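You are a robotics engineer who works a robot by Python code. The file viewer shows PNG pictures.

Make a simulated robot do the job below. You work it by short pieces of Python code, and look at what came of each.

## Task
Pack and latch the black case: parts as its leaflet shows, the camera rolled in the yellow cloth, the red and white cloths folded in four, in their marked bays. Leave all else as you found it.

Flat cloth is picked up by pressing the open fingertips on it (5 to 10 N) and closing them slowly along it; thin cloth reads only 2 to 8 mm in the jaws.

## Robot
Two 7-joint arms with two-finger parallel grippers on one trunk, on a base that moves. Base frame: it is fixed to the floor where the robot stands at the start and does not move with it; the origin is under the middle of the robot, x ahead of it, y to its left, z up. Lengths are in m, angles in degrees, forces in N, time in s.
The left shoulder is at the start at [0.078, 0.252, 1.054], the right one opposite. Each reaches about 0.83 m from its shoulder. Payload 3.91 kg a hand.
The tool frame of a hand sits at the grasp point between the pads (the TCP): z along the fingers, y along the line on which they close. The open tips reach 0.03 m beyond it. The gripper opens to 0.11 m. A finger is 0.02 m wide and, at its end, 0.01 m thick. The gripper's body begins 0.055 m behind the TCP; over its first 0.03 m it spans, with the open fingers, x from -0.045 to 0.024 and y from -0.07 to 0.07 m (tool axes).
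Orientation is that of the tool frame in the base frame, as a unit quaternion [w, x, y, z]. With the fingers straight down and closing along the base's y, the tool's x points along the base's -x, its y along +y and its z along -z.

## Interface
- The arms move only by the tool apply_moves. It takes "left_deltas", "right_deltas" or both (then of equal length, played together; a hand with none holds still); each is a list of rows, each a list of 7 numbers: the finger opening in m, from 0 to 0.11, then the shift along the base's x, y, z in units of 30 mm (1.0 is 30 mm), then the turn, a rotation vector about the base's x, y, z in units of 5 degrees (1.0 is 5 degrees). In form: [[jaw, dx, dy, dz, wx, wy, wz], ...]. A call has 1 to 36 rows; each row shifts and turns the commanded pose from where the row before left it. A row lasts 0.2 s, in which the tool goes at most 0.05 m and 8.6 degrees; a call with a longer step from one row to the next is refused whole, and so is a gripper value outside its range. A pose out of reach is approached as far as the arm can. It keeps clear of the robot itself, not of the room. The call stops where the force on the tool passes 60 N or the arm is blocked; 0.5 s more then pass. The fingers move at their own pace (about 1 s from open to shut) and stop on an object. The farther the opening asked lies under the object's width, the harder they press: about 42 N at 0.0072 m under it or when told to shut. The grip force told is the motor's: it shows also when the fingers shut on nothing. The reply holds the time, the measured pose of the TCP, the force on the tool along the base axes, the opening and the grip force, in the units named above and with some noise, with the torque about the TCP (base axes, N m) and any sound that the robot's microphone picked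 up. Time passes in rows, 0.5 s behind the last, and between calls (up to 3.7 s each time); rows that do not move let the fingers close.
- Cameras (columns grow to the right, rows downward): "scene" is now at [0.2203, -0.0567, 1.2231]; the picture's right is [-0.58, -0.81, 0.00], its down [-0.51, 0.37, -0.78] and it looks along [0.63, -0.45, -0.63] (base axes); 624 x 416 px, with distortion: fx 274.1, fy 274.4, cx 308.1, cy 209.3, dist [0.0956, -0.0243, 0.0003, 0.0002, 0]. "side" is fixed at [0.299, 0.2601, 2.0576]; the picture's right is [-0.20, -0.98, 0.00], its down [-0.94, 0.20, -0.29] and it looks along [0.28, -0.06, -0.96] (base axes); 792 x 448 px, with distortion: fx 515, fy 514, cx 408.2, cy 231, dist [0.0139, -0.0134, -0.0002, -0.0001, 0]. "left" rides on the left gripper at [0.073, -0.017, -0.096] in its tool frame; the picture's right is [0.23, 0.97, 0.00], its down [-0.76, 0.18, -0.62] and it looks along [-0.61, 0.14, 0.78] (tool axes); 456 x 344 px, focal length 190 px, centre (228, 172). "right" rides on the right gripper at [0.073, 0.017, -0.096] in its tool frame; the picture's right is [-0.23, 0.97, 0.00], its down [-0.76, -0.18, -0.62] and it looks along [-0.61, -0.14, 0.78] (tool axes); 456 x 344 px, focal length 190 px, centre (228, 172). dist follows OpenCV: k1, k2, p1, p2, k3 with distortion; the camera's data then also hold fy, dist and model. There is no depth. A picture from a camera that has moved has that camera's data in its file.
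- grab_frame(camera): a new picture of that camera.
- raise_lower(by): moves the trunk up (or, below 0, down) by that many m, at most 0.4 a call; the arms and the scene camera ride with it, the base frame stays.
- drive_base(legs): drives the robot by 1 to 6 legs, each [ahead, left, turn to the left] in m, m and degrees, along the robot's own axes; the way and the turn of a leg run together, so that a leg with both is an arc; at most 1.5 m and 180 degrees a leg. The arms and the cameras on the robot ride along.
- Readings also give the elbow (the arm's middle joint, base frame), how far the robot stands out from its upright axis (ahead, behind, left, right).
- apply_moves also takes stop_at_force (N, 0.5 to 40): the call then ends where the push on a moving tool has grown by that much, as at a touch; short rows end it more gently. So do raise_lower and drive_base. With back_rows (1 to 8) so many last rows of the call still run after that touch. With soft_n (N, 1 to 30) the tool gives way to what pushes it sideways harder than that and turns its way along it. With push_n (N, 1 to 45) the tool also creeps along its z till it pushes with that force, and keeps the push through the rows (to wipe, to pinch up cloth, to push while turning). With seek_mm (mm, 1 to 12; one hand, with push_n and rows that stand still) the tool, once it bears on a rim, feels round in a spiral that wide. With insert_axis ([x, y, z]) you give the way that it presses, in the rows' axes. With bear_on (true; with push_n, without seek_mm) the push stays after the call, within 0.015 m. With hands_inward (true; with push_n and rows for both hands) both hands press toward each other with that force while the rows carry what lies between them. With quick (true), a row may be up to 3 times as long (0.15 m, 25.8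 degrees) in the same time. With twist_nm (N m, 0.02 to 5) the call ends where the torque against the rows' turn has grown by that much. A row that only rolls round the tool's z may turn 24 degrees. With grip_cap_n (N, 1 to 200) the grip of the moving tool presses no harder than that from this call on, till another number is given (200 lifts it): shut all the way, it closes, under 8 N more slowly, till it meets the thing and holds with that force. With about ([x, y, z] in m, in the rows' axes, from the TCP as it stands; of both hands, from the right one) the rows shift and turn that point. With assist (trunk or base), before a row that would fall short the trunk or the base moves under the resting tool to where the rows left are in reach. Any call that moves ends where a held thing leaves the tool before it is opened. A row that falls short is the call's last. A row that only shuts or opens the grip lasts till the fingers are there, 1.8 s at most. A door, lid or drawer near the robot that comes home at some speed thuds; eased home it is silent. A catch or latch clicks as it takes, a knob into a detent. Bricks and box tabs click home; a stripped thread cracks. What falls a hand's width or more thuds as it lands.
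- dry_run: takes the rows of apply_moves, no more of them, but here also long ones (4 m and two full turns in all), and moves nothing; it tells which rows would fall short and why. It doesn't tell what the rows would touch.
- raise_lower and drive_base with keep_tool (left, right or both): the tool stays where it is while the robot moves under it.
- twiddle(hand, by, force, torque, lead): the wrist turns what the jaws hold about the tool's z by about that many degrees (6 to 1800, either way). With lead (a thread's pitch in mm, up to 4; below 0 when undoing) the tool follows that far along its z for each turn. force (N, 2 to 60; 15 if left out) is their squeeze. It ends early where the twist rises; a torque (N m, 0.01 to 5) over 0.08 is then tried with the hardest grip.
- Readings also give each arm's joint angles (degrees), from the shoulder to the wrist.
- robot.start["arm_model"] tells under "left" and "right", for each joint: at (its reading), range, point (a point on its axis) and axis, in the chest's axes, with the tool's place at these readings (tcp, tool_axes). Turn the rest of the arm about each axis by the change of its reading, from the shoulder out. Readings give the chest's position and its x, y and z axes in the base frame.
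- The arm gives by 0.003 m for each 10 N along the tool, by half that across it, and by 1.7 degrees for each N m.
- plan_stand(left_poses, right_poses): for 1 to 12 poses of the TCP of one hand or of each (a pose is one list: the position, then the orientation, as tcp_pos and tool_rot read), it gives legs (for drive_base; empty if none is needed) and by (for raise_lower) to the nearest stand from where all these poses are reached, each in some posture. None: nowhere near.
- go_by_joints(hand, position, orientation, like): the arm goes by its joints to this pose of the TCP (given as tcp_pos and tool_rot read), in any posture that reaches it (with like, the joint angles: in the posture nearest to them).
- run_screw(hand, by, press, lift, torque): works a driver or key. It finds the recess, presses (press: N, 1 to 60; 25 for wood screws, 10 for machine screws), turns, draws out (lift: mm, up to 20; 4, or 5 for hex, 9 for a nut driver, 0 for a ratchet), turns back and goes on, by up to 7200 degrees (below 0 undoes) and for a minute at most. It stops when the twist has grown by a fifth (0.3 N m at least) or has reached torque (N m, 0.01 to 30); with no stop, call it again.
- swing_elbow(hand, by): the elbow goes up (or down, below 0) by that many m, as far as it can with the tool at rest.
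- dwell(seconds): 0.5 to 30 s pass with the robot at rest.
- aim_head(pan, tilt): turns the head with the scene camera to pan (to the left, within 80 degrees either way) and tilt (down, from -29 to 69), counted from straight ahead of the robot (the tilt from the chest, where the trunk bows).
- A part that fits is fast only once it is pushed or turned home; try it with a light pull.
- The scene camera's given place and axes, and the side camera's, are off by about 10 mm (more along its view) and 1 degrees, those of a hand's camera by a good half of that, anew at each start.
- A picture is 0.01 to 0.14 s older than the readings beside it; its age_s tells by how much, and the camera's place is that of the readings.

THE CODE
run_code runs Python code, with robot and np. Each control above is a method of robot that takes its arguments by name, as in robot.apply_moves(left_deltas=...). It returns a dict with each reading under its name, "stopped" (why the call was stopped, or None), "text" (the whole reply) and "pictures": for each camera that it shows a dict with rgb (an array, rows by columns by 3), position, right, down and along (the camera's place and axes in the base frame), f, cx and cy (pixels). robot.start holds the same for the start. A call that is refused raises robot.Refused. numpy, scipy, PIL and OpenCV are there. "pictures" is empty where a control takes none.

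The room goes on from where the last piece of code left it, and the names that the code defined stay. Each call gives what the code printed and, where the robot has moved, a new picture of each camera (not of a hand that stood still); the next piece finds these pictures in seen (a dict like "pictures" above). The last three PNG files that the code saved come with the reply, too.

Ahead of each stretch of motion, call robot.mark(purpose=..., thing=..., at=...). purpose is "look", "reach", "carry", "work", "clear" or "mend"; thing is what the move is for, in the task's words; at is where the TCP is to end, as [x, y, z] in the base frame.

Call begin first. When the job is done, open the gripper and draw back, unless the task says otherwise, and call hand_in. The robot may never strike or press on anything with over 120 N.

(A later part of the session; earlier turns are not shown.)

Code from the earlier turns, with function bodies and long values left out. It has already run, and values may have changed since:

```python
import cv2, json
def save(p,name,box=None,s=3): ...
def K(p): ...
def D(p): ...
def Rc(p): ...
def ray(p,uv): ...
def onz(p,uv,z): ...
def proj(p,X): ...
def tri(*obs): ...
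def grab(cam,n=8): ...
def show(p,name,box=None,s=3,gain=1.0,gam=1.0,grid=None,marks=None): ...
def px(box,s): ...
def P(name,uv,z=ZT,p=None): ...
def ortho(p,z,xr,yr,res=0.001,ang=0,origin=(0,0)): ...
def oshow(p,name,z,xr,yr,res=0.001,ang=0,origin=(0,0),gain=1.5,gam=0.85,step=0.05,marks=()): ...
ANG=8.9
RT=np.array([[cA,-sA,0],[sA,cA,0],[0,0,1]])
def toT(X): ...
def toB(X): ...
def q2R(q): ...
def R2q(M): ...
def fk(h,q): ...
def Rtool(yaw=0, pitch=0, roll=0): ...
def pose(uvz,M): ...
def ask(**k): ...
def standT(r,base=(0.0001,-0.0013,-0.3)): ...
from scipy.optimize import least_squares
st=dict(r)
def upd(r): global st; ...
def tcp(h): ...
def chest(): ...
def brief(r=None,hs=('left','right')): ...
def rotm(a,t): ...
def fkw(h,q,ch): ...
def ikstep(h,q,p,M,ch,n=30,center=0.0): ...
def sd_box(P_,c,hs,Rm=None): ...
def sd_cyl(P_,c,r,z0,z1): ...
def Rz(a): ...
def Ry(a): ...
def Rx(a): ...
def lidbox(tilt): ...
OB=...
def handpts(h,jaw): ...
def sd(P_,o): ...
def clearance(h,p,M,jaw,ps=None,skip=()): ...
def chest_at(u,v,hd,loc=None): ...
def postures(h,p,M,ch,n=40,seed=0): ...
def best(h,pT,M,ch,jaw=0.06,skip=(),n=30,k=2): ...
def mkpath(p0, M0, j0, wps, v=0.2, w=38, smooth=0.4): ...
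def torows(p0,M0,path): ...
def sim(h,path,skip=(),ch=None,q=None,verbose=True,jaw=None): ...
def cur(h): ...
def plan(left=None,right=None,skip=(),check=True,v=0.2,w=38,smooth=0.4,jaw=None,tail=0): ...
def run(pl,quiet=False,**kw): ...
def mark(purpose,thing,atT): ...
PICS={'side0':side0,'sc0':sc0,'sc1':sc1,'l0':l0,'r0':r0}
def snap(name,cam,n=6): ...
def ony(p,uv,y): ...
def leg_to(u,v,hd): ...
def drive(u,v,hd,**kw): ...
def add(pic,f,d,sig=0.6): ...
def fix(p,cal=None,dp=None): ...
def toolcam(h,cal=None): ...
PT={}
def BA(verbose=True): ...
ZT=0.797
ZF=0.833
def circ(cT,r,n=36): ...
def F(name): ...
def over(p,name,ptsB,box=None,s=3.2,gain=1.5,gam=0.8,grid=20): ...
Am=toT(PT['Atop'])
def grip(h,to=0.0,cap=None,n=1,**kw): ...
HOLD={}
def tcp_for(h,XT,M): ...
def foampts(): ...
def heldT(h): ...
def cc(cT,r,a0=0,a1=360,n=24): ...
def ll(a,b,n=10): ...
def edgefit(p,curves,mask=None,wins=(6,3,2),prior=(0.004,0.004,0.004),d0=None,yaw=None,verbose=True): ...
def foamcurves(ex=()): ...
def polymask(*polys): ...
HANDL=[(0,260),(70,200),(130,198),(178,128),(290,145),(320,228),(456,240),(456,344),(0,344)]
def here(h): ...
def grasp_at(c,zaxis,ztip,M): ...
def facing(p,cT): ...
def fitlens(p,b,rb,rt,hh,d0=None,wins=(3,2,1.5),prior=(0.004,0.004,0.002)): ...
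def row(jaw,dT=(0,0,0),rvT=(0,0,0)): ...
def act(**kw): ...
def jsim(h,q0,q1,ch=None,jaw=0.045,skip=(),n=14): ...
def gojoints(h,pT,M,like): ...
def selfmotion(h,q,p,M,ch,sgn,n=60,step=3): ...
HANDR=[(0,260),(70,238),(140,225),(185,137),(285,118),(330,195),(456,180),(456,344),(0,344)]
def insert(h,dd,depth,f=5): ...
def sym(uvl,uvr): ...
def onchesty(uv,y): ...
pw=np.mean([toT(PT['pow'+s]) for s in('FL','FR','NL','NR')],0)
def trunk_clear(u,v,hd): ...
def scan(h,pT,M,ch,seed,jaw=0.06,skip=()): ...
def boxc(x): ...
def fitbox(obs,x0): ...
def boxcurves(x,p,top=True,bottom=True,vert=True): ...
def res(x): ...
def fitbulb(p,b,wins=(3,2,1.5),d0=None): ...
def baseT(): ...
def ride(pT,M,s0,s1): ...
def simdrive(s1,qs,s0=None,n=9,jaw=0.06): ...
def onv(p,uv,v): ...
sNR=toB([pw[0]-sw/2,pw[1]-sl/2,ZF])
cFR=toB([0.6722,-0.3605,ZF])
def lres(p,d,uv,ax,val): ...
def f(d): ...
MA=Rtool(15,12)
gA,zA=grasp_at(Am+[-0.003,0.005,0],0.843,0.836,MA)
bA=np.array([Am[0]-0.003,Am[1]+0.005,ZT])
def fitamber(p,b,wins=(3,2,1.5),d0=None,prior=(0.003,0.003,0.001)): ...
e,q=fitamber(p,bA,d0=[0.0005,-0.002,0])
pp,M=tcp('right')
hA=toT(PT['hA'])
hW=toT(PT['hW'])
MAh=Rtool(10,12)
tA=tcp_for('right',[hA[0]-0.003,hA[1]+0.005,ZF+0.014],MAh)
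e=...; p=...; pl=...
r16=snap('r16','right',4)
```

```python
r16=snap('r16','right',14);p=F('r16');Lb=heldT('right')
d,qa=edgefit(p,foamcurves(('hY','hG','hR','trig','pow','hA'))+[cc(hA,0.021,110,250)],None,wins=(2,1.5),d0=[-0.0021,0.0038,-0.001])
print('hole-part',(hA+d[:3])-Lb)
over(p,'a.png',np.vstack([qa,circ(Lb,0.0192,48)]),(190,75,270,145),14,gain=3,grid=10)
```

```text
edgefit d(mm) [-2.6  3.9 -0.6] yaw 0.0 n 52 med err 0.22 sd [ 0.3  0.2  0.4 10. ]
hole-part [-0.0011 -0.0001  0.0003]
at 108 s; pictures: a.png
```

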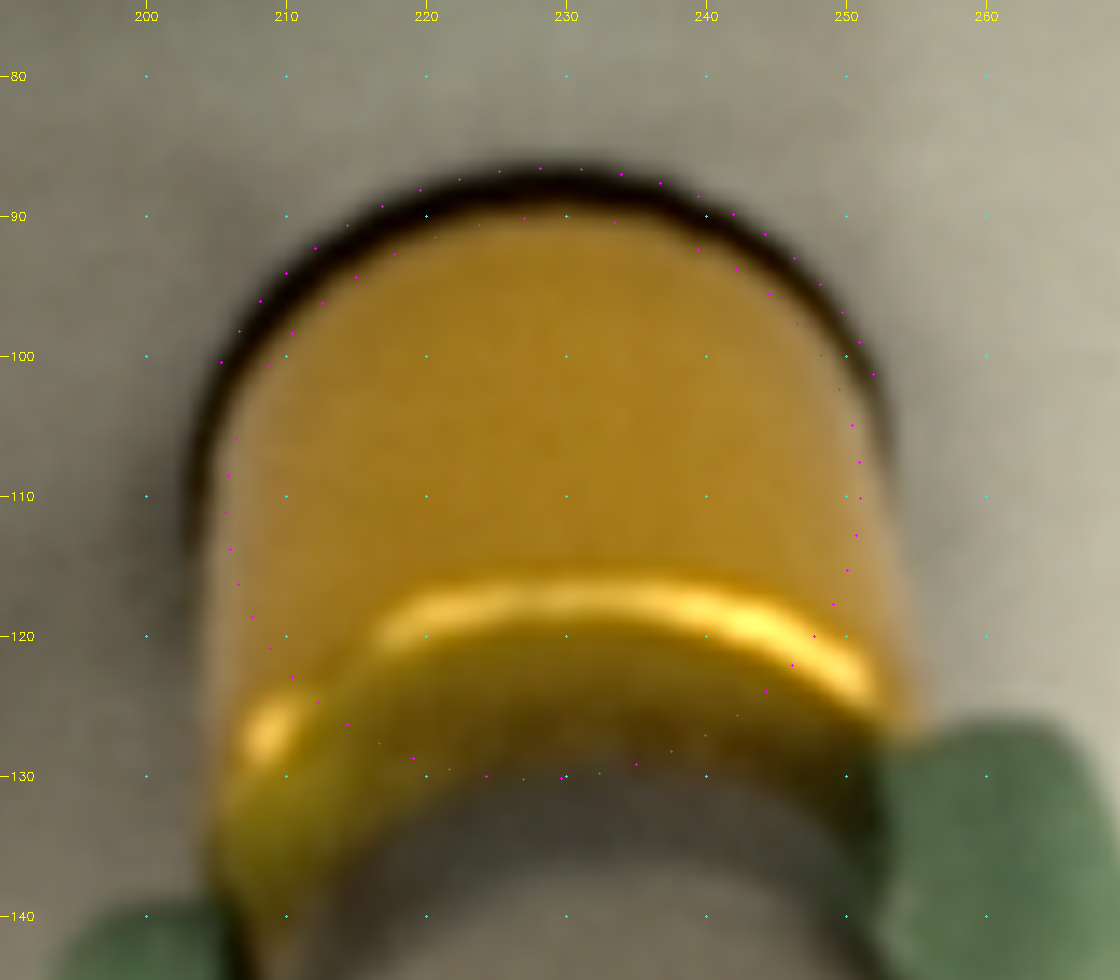

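```python
p0=here('right');dd=np.array([-0.0017,-0.0005,0])
pl=plan(right=[(p0+dd+[0,0,0.0005],None,0.0,0.008),(p0+dd+[0,0,-0.029],None,0.0,0.022)],check=False,smooth=0.2)
r=run(pl,stop_at_force=4);print('went down',p0[2]-here('right')[2])
r17=snap('r17','right',4);show(r17,'b.png',(100,20,360,240),4,gain=2.5,gam=0.8)
```

```text
t 109.8 stopped: stopped in row 9 (right hand): the force on the tool changed by as much as was asked; the commanded pose now lies on the row's line, as far along as the tool got
  right T [ 0.6213 -0.4729  0.8797] z [ 0.2065  0.0339 -0.9779] y [-0.1748  0.9846 -0.0027] F [-0.1297 -0.1821 -2.2   ] open 0.0314 grip 12.4 
     q [81.1, 45.6, -70.3, 129.9, 57.2, -95.7, 66.6] elbowT [ 0.4924 -0.7713  1.0221]
  baseT [ 0.2172 -0.298 ] -0.2 chestT [ 0.2598 -0.3008  1.1634] head [-18.6, 53.2]
  >> right joints allow a turn about the tool's z of: [120.0, -250.0]
  >> stopped in row 9 (right hand): the force on the tool changed by as much as was asked; the commanded pose now lies on the row's line, as far along as the tool got
went down 0.020499999999999963
at 110 s; pictures: scene, right, side, b.png
```

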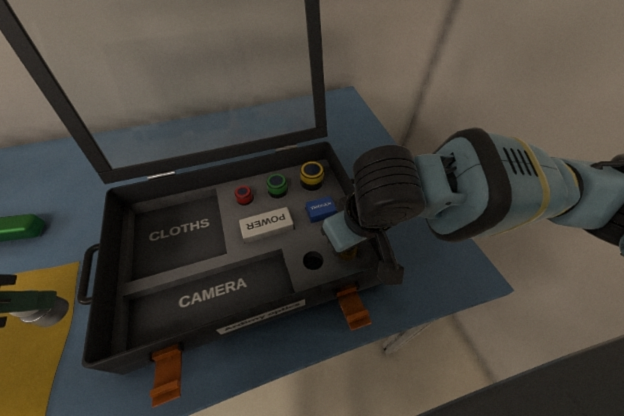

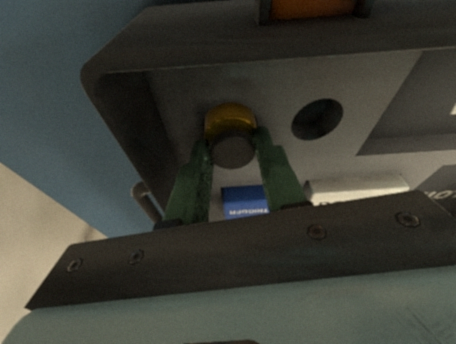

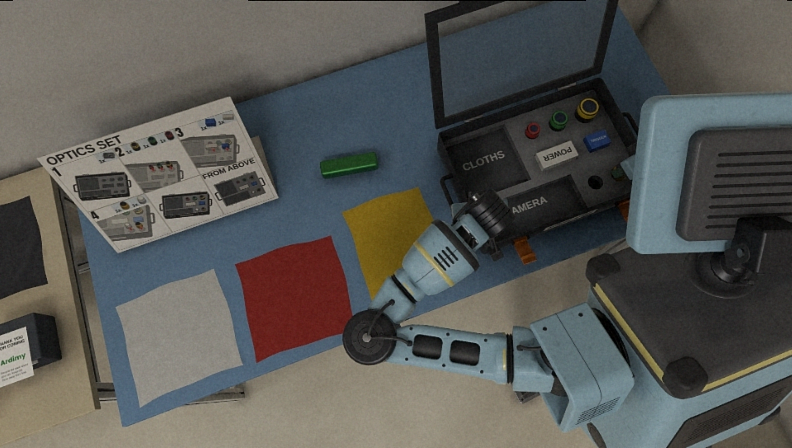

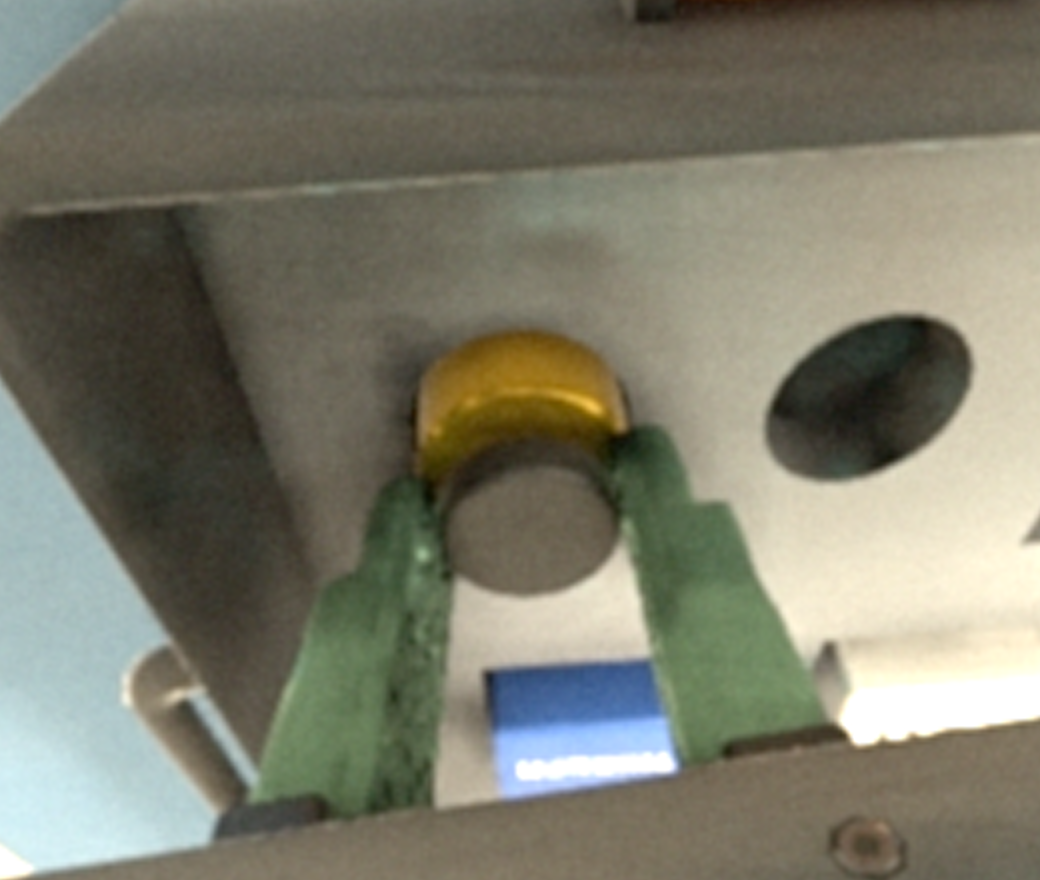

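```python
mark('clear','amber bottle',here('right')+[0,0,0.06])
grip('right',0.043)
OB['Ain']=('c',hA[:2],0.02,0.81,0.862)
MWh=Rtool(-42,20);tW=tcp_for('left',[hW[0]-0.001,hW[1]-0.002,ZF+0.013],MWh)
pl=plan(right=[(here('right')+[0,0,0.06],None,0.043,0.14),([0.63,-0.55,0.975],Rtool(25,12),0.043),([0.62,-0.66,0.985],Rtool(55,12),0.043)],
        left=[([0.64,-0.2,0.985],Rtool(-30,20),0,0.12),(tW+[0,0.02,0.06],MWh,0,0.15),(tW,MWh,0,0.08)],jaw=0.035,skip=('Ain',))
mark('carry','bulb',tW-[0,0,0.035]);r=run(pl)
l19=snap('l19','left',10);p=F('l19');Lb=heldT('left')
d,qa=edgefit(p,foamcurves(('hY','hG','hR','trig','pow','hA')),polymask(HANDL,[(204,140),(208,110),(218,99),(232,97),(246,102),(255,115),(256,150)]),wins=(5,3,2))
e,qb=fitbulb(p,Lb,wins=(2,1.5))
over(p,'a.png',np.vstack([qa,qb]),(100,20,340,200),6,gain=2.2);print('hole-part',(hW+d[:3])-(Lb+e[:3]))
```

```text
t 110.4 stopped: None
  right T [ 0.6213 -0.4727  0.8798] z [ 0.2065  0.0339 -0.9779] y [-0.1748  0.9846 -0.0027] F [ 0.0524 -0.3119 -0.1   ] open 0.0434 grip 0.1 
     q [81.1, 45.6, -70.3, 129.9, 57.1, -95.7, 66.5] elbowT [ 0.4924 -0.7713  1.0221]
  baseT [ 0.2172 -0.2981] -0.2 chestT [ 0.2597 -0.3008  1.1635] head [-18.6, 53.2]
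  >> right joints allow a turn about the tool's z of: [120.0, -250.0]
left rows 19 ikerr 0.0000 margin 6 q [102.   4. -90. 105.  60. -82.  60.] elbow [ 0.6  -0.06  1.08] 
   clear [(0.027, 'wF', 'finger', 18), (0.041, 'latchR', 'finger', 18), (0.045, 'foam', 'finger', 18), (0.065, 'Pin', 'finger', 18), (0.071, 'wL', 'finger', 0)]
right rows 19 ikerr 0.0000 margin 11 q [ 91.  81. -61. 125.  93. -85. -12.] elbow [ 0.35 -0.88  1.14] 
   clear [(0.017, 'wR', 'finger', 0), (0.022, 'foam', 'finger', 0), (0.032, 'wF', 'finger', 0), (0.042, 'latchR', 'finger', 0), (0.058, 'hR', 'finger', 2)]
dry: every row is in reach
t 114.6 stopped: None
  left T [ 0.6223 -0.4075  0.9089] z [ 0.2541 -0.2228 -0.9411] y [0.6661 0.7459 0.0032] F [-0.0833  0.1143 -2.2   ] open 0.0293 grip 8.8 
     q [95.7, 3.4, -84.0, 105.0, 55.6, -88.6, 56.3] elbowT [ 0.5939 -0.0598  1.0472]
  right T [ 0.62   -0.6603  0.9849] z [ 0.1211  0.1681 -0.9783] y [-0.8177  0.5757 -0.0023] F [-0.1666  0.2285  0.1   ] open 0.0434 grip 0.1 
     q [83.3, 80.5, -52.5, 125.1, 91.9, -86.1, -12.0] elbowT [ 0.3536 -0.8773  1.1288]
  baseT [ 0.2172 -0.2981] -0.2 chestT [ 0.2599 -0.3008  1.1627] head [-18.6, 53.2]
  >> left joints allow a turn about the tool's z of: [240.0, -150.0]
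  >> right joints allow a turn about the tool's z of: [180.0, -160.0]
edgefit d(mm) [-0.9 -2.3  1.8] yaw 0.0 n 15 med err 0.02 sd [ 1.   0.6  1.8 10. ]
edgefit d(mm) [-1.3  0.5  0.4] yaw 0.0 n 57 med err 0.30 sd [ 0.3  0.2  0.4 10. ]
hole-part [ 0.0014 -0.0002 -0.0118]
at 115 s; pictures: scene, right, left, side, a.png
```

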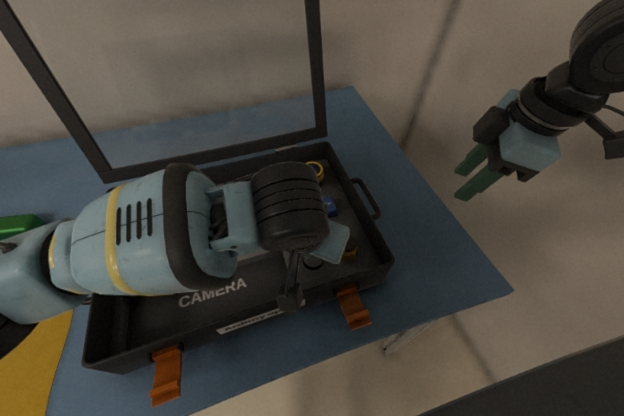

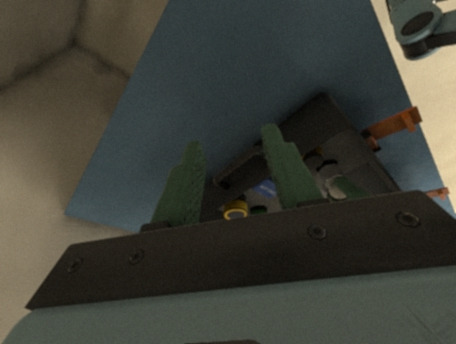

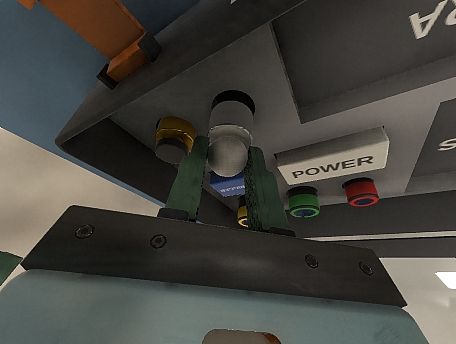

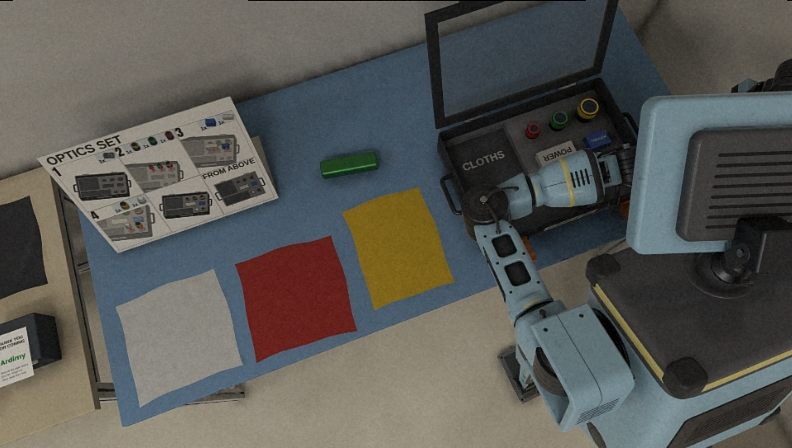

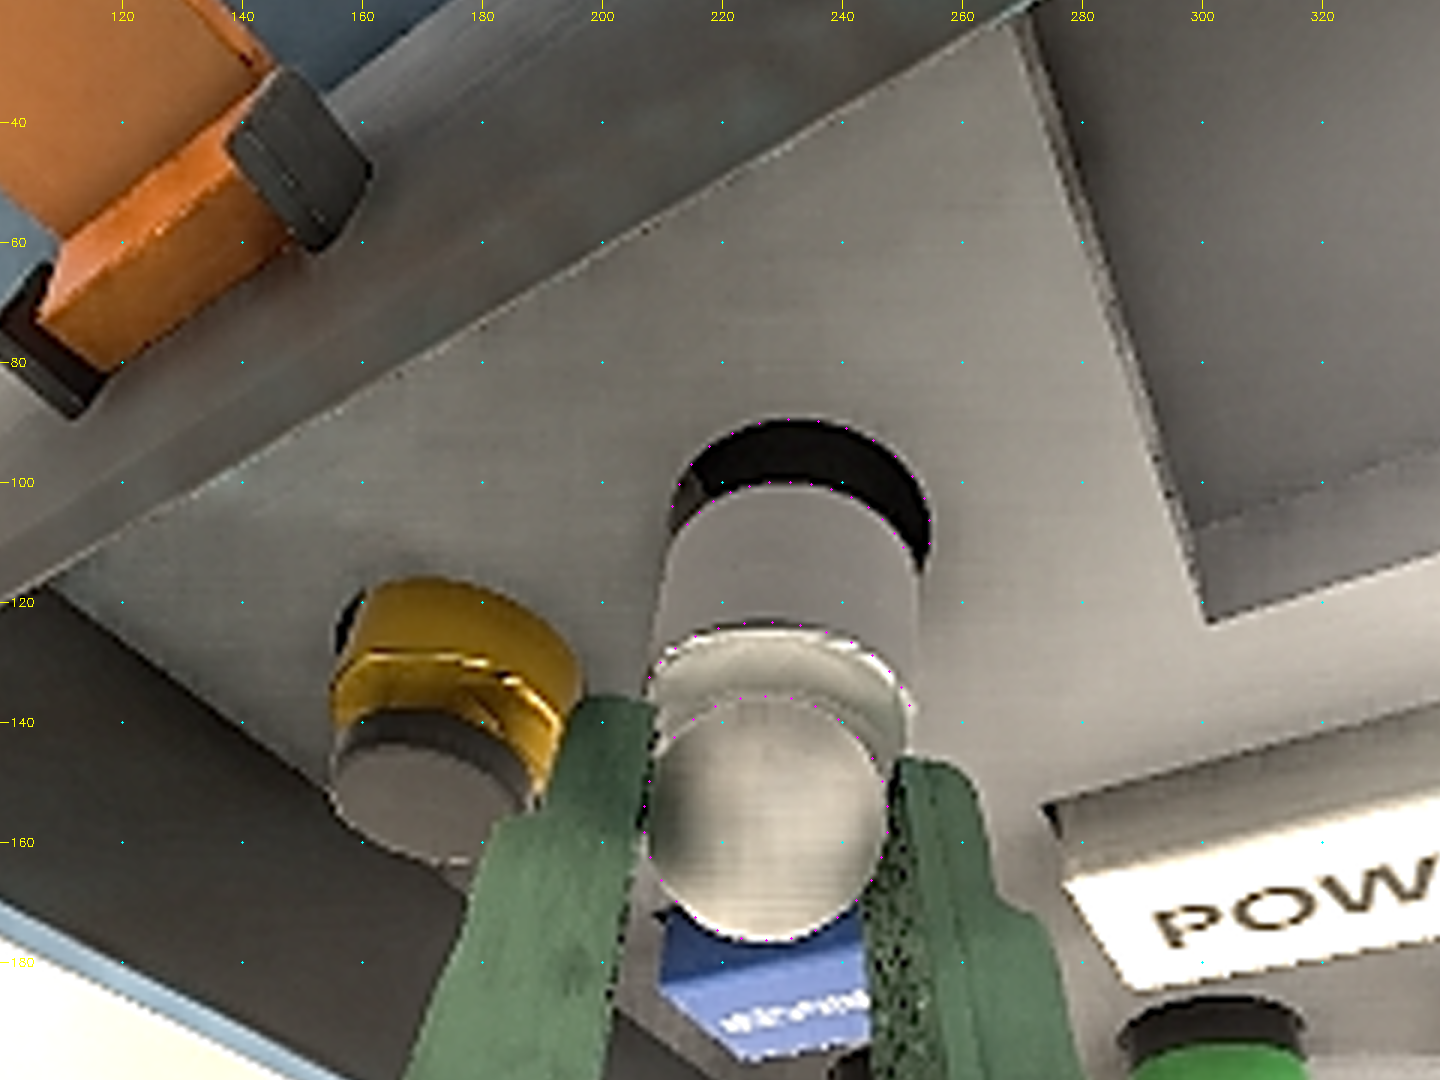

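```python
f6=px((100,20),6);hp=[(670,520),(700,457),(790,418),(880,448),(930,520)]
def f(d):
    return np.r_[proj(p,cFR+toB(d))[0]-f6(1208,624),proj(p,sNR+toB(d))[0]-f6(1040,805),[1200*(np.linalg.norm(toT(onz(p,f6(*q),ZF+d[2]))[:2]-hW[:2]-d[:2])-0.019) for q in hp]]
s=least_squares(f,np.zeros(3),x_scale=0.001);print(s.x*1000,s.fun.round(1))
dd=(hW+s.x)-(Lb+e[:3]*0.7);print(dd)
dd=(dd+(hW+d[:3])-(Lb+e[:3]))/2;print(dd)
if np.linalg.norm(dd[:2])<0.004:
    r=insert('left',dd,0.041,3.5)
    l20=snap('l20','left',4);show(l20,'b.png',(100,20,360,240),4,gain=2.2,gam=0.8)
```

```text
[-0.5404 -2.5196  1.3974] [-0.2  0.2  0.1  0.1  0.2 -0.3  0.2 -0.4  0.2]
[ 0.0014 -0.0003 -0.0121]
[ 0.0014 -0.0003 -0.012 ]
t 117.0 stopped: stopped in row 9 (left hand): the force on the tool changed by as much as was asked; the commanded pose now lies on the row's line, as far along as the tool got
  left T [ 0.6235 -0.4072  0.8773] z [ 0.2558 -0.2236 -0.9405] y [0.666  0.7459 0.0038] F [-0.3642  0.2595 -2.4   ] open 0.0293 grip 8.1 
     q [93.3, 3.8, -86.9, 103.3, 52.7, -85.3, 55.8] elbowT [ 0.5894 -0.0569  1.0329]
  baseT [ 0.2172 -0.2981] -0.2 chestT [ 0.2596 -0.3007  1.1632] head [-18.6, 53.2]
  >> left joints allow a turn about the tool's z of: [250.0, -150.0]
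  >> stopped in row 9 (left hand): the force on the tool changed by as much as was asked; the commanded pose now lies on the row's line, as far along as the tool got
went down 0.03112680053287953
at 117 s; pictures: scene, left, side, b.png
```

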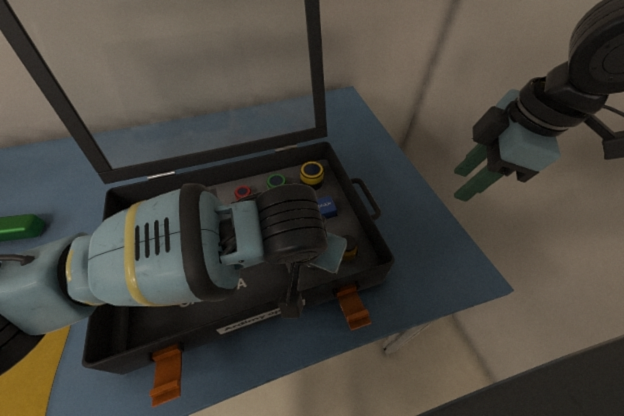

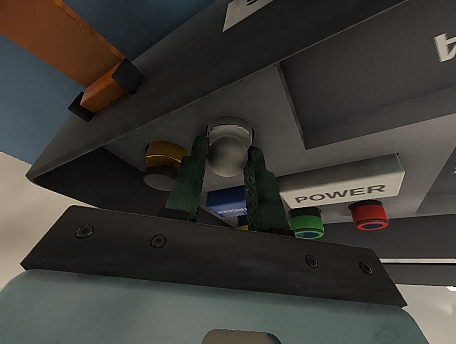

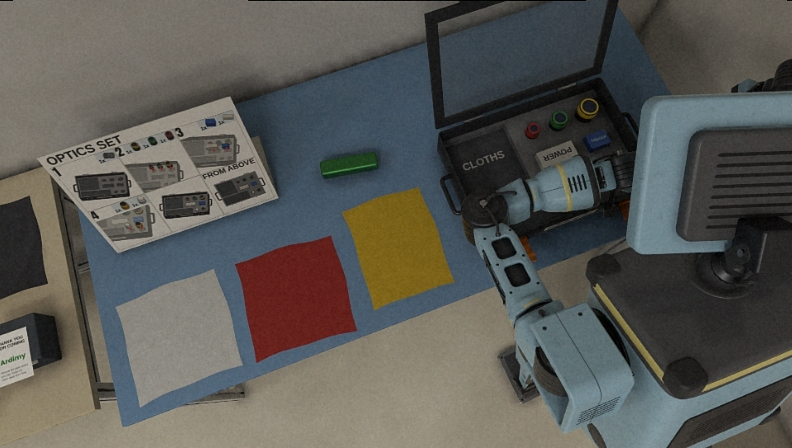

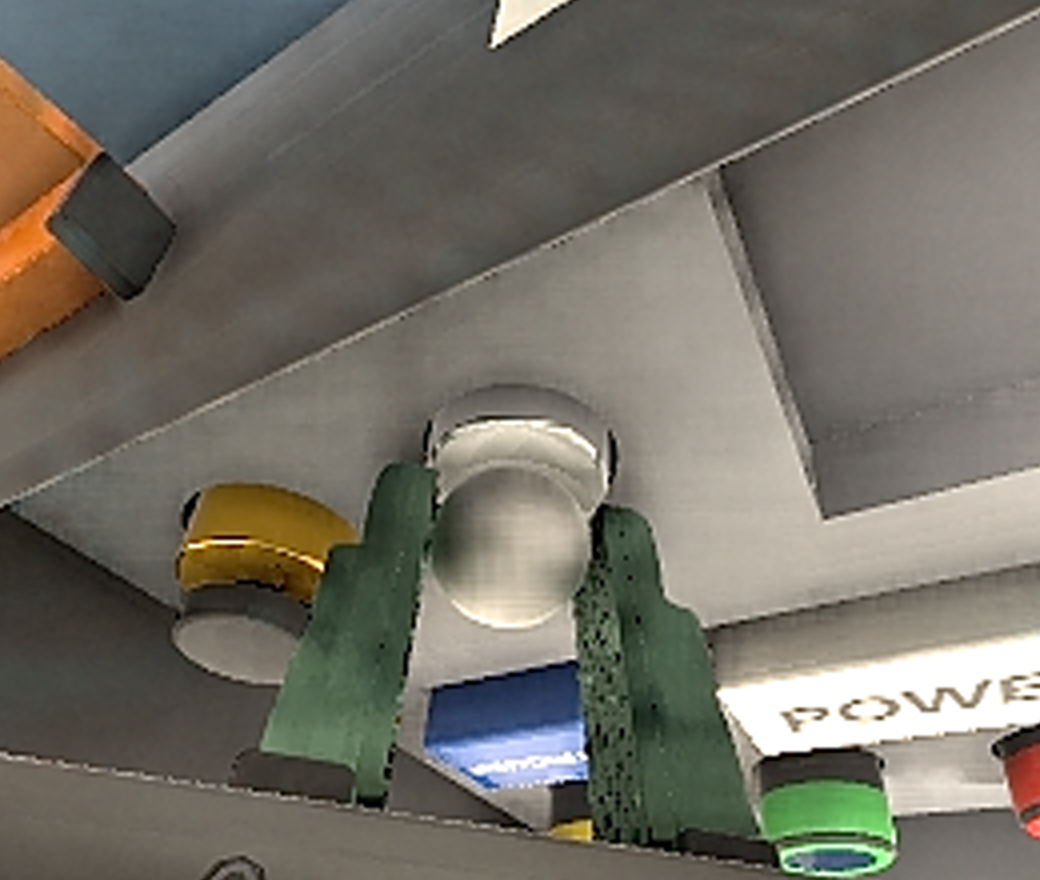

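```python
mark('clear','bulb',here('left')+[0,0,0.06])
grip('left',0.043)
OB['Win']=('c',hW[:2],0.018,0.81,0.868)
def greenpts(p,box):
    x0,y0,x1,y1=box;a=cv2.resize(p['rgb'][y0:y1,x0:x1].astype(np.float32),None,fx=4,fy=4,interpolation=cv2.INTER_CUBIC)
    g=(a[...,1]-np.maximum(a[...,0],a[...,2]))/(a.sum(2)+20);m=(g>0.045).astype(np.uint8);cs,_=cv2.findContours(m,cv2.RETR_EXTERNAL,cv2.CHAIN_APPROX_NONE);c=max(cs,key=len)[::6,0].astype(float)
    uv=(c-1.5)/4+[x0,y0];ok=(uv[:,0]>x0+1)&(uv[:,1]>y0+1)&(uv[:,0]<x1-2)&(uv[:,1]<y1-2);return uv[ok]
sph=np.array([[np.cos(a)*np.cos(b),np.sin(a)*np.cos(b),np.sin(b)] for a in np.linspace(0,6.28,16,endpoint=False) for b in np.linspace(-1.57,1.57,9)])
def rbox(x):
    u,v,a,l,w,h,rr=x;cs=np.array([[sx*(w/2-rr),sy*(l/2-rr),sz*(h/2-rr)] for sx in(-1,1) for sy in(-1,1) for sz in(-1,1)])
    return ((cs[:,None]+rr*sph[None]).reshape(-1,3)@Rz(a).T+[u,v,ZT+h/2])@RT.T
views=[(F(n),greenpts(PICS[n],b)) for n,b in(('side0',(310,140,390,190)),('sc1',(2,95,115,150)),('sc3',(50,130,145,175)),('sc7',(0,205,105,255)),('l3',(220,0,320,70)))]
def f(x):
    P_=rbox(x);o=[]
    for p,uv in views:
        hh=cv2.convexHull(proj(p,P_).astype(np.float32));o+=[cv2.pointPolygonTest(hh,(float(a),float(b)),True) for a,b in uv]
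    return np.array(o)
s=least_squares(f,[0.905,0.16,-8.9,0.146,0.04,0.035,0.006],x_scale=[1e-3,1e-3,1,1e-3,1e-3,1e-3,1e-3],diff_step=None,jac=lambda x:np.array([(f(x+dx)-f(x-dx))/(2*dx.sum()) for dx in np.diag([3e-4,3e-4,0.2,3e-4,3e-4,3e-4,3e-4])]).T,loss='soft_l1');CB=s.x;print(CB,np.sqrt(np.mean(s.fun**2)))
oshow(F('side0'),'a.png',ZT,(0.45,1.0),(-0.12,0.9),0.0007,ANG,step=0.05)
```

```text
t 117.5 stopped: None
  left T [ 0.6235 -0.4073  0.8774] z [ 0.2558 -0.2236 -0.9405] y [0.666  0.7459 0.0038] F [-0.1512  0.3273 -0.2   ] open 0.0434 grip 0.2 
     q [93.3, 3.8, -86.9, 103.3, 52.6, -85.2, 55.8] elbowT [ 0.5894 -0.0569  1.0329]
  baseT [ 0.2172 -0.2981] -0.2 chestT [ 0.2597 -0.3008  1.1634] head [-18.6, 53.2]
  >> left joints allow a turn about the tool's z of: [250.0, -150.0]
[  0.908    0.1594 -10.0459   0.1482   0.0395   0.0336   0.0054] 0.38994522973856593
at 118 s; pictures: scene, left, side, a.png
```

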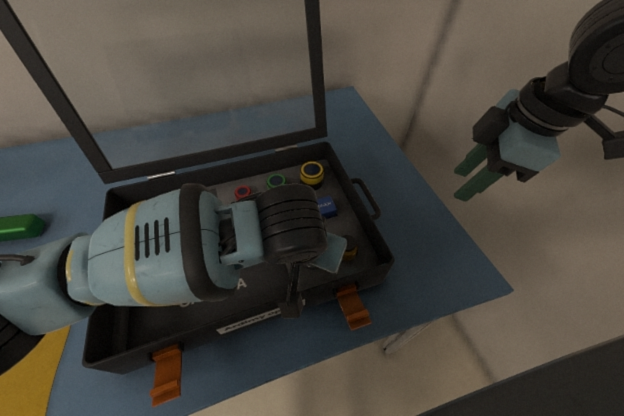

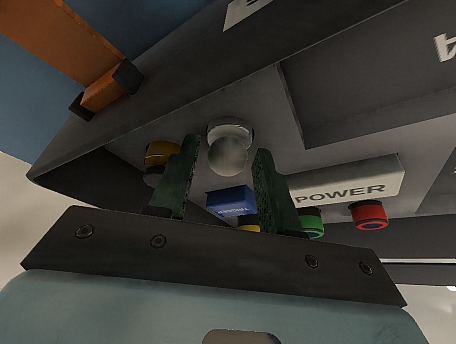

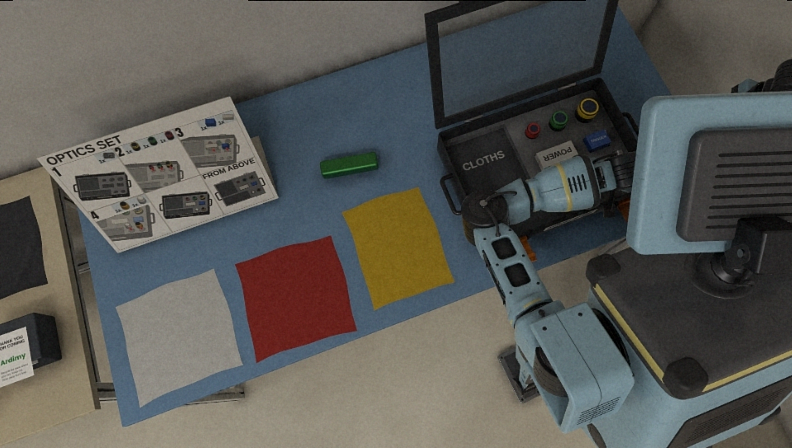

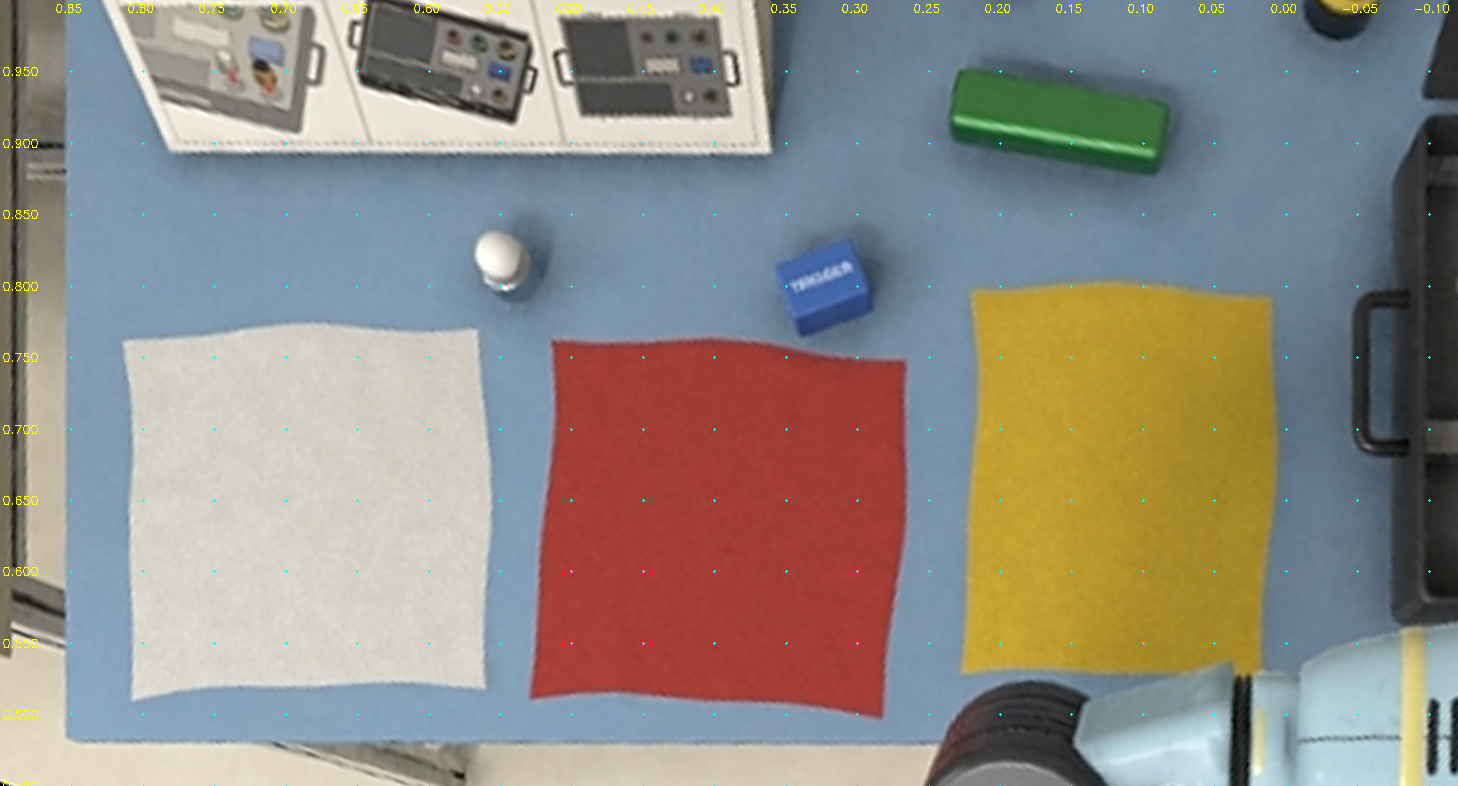

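```python
OB['cam']=('b',[CB[0],CB[1],ZT+CB[5]/2],[CB[4]/2,CB[3]/2,CB[5]/2],Rz(CB[2]))
SY=(0.27,0.12,0);s0=baseT()
MC=Rtool(CB[2]-90,12);gC,zC=grasp_at(CB,0.815,0.807,MC);print(gC)
plL=plan(left=[(here('left')+[0,0,0.06],None,0.043,0.14),([0.67,-0.30,0.97],Rtool(-60,16),0.055),([0.72,-0.22,0.975],Rtool(-80,14),0.068)],skip=('Win',))
qL=sim('left',plL[1]['left'],verbose=False)
simdrive(SY,{'left':qL,'right':st['right_joint angles']})
pr,Mr=ride([0.72,-0.22,0.975],Rtool(-80,14),s0,SY);print(pr,ride(here('right'),cur('right')[1],s0,SY)[0])
chY=chest_at(*SY)
MCp=Rtool(-91.4,12);pC=gC-np.array([CB[0],CB[1],0])+[0.638,0.1205,0.002]
path=mkpath(toB(pr),Mr,0.068,[(gC-0.07*zC,MC,0.068),(gC,MC,0.068,0.1),(gC+[-0.01,0,0.05],MC,0.04),(pC+[0.02,0,0.05],MCp,0.04),(pC,MCp,0.04)])
q=sim('left',path,ch=chY,q=qL,skip=('cam',))
for u in(0.555,0.70,0.78,0.56):
    ML=Rtool(-91,0);MR_=Rtool(89,0)
    path=mkpath(*fkw('left',q,chY)[:2],0.045,[([u,0.196,0.83],ML,0.045)]);q=sim('left',path,ch=chY,q=q,skip=('cam','table'))
qr=st['right_joint angles']
for u,z in((0.58,0.95),(0.555,0.83),(0.70,0.83),(0.78,0.83),(0.56,0.83)):
    path=mkpath(*fkw('right',qr,chY)[:2],0.045,[([u,0.046,z],MR_,0.045)]);qr=sim('right',path,ch=chY,q=qr,skip=('cam','table'))
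```

```text
[0.9088 0.1639 0.8363]
left rows 10 ikerr 0.0000 margin 26 q [106.  31. -77. 102.  86. -86. -11.] elbow [0.58 0.1  1.11] 
   clear [(0.017, 'Ain', 'finger', 0), (0.018, 'wF', 'finger', 0), (0.02, 'foam', 'finger', 0), (0.029, 'latchR', 'finger', 0), (0.08, 'Pin', 'finger', 3)]
dry: every row is in reach
drive {'trunk': (0.177, 'latchL', np.float64(0.88)), 'left': (0.06, 'wL', 'finger', np.float64(0.38)), 'right': (0.07, 'wR', 'finger', np.float64(0.25))}
[0.7725 0.1998 0.975 ] [ 0.6741 -0.2405  0.985 ]
left rows 19 ikerr 0.0000 margin 27 q [ 94.  23. -92. 115.  68. -77.   2.] elbow [0.63 0.47 1.04] 
   clear [(0.011, 'table', 'finger', 18), (0.058, 'leaf', 'hand', 3), (0.071, 'leaf', 'fore', 7), (0.13, 'hL', 'hand', 18), (0.142, 'hL', 'finger', 16)]
left rows 5 ikerr 0.0000 margin 12 q [  94.   27. -100.  132.   64.  -89.   16.] elbow [0.62 0.5  1.04] 
   clear [(0.134, 'hL', 'hand', 0), (0.166, 'wL', 'hand', 0), (0.169, 'wF', 'hand', 0), (0.18, 'foam', 'hand', 0), (0.203, 'leaf', 'upper', 2)]
left rows 6 ikerr 0.0000 margin 13 q [100.  26. -96. 107.  73. -82.  -8.] elbow [0.63 0.49 1.07] 
   clear [(0.163, 'leaf', 'fore', 5), (0.184, 'hL', 'hand', 1), (0.205, 'leaf', 'upper', 1), (0.219, 'wL', 'hand', 0), (0.22, 'wF', 'hand', 0)]
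left rows 4 ikerr 0.0000 margin 33 q [101.  22. -94.  89.  77. -81. -22.] elbow [0.64 0.47 1.08] 
   clear [(0.117, 'leaf', 'fore', 3), (0.184, 'hL', 'hand', 0), (0.219, 'lid', 'hand', 3), (0.219, 'wL', 'hand', 0), (0.227, 'foam', 'hand', 0)]
left rows 8 ikerr 0.0000 margin 13 q [  96.   27. -101.  131.   64.  -87.   16.] elbow [0.62 0.5  1.05] 
   clear [(0.122, 'leaf', 'fore', 0), (0.184, 'hL', 'hand', 1), (0.204, 'leaf', 'upper', 5), (0.219, 'wL', 'hand', 0), (0.22, 'wF', 'hand', 5)]
right rows 10 ikerr 0.0000 margin 5 q [  99.   26.  -78.  134.   82. -103.   16.] elbow [ 0.63 -0.25  1.07] 
   clear [(0.049, 'wL', 'finger', 5), (0.051, 'wF', 'finger', 5), (0.075, 'hL', 'finger', 5), (0.091, 'latchL', 'finger', 3), (0.1, 'foam', 'finger', 5)]
right rows 6 ikerr 0.0000 margin 10 q [ 91.  27. -96. 132.  62. -92.  16.] elbow [ 0.61 -0.26  1.02] 
   clear [(0.042, 'wF', 'hand', 5), (0.042, 'wL', 'hand', 5), (0.076, 'hL', 'hand', 5), (0.086, 'foam', 'hand', 5), (0.097, 'hL', 'finger', 2)]
right rows 6 ikerr 0.0000 margin 13 q [ 97.  26. -93. 107.  72. -85.  -8.] elbow [ 0.63 -0.25  1.06] 
   clear [(0.036, 'wF', 'hand', 1), (0.036, 'wL', 'hand', 1), (0.045, 'hL', 'hand', 4), (0.082, 'foam', 'hand', 1)]
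right rows 4 ikerr 0.0000 margin 31 q [ 99.  21. -91.  88.  75. -83. -21.] elbow [ 0.64 -0.22  1.07] 
   clear [(0.036, 'wL', 'hand', 0), (0.045, 'hL', 'hand', 0), (0.082, 'foam', 'hand', 0), (0.092, 'lid', 'hand', 3), (0.104, 'wF', 'hand', 0)]
right rows 8 ikerr 0.0000 margin 13 q [ 94.  27. -99. 131.  64. -89.  17.] elbow [ 0.62 -0.26  1.04] 
   clear [(0.036, 'wF', 'hand', 5), (0.036, 'wL', 'hand', 0), (0.045, 'hL', 'hand', 0), (0.082, 'foam', 'hand', 0), (0.096, 'lid', 'hand', 0)]
at 118 s; pictures: scene, side
```

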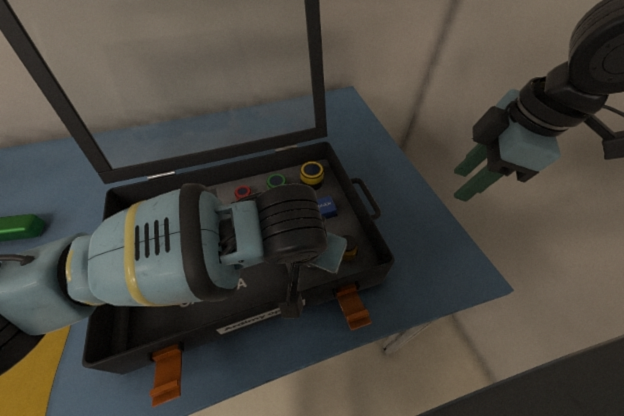

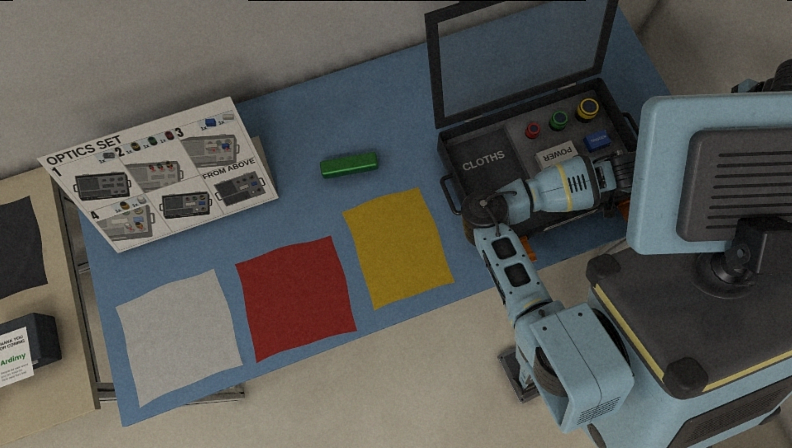

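```python
r=run(plL,quiet=True)
sc12=snap('sc12','scene',4);show(sc12,'b.png',(80,120,420,400),3.5,gain=2.2,gam=0.8)
mark('reach','camera',gC)
r=drive(*SY)
r=upd(robot.aim_head(pan=0,tilt=64));brief(r,())
sc13=snap('sc13','scene');l21=snap('l21','left');show(sc13,'a.png',None,2.4,gain=1.8,gam=0.8)
```

```text
leg [0.0521, 0.4181, 0.2]
t 124.2 stopped: None
  left T [0.7713 0.1963 0.9751] z [ 0.0391 -0.2437 -0.9691] y [ 0.9845  0.1754 -0.0044] F [-0.0988  0.0155  0.    ] open 0.0662 grip 0.1 
     q [102.0, 30.5, -72.3, 101.5, 84.1, -88.8, -11.5] elbowT [0.6234 0.5106 1.0951]
  right T [ 0.6733 -0.2443  0.9847] z [ 0.1215  0.1709 -0.9778] y [-0.8212  0.5706 -0.0023] F [ 0.0988 -0.0155  0.1   ] open 0.0434 grip 0.2 
     q [83.3, 80.5, -52.5, 125.1, 91.9, -86.1, -12.0] elbowT [ 0.4073 -0.4626  1.1288]
  baseT [0.2703 0.1112] 0.2 chestT [0.3115 0.1132 1.1631] head [-18.6, 53.2]
t 125.5 stopped: None
  baseT [0.2702 0.1114] 0.2 chestT [0.3112 0.1138 1.1631] head [0.0, 64.0]
at 125 s; pictures: scene, right, left, side, b.png, a.png
```

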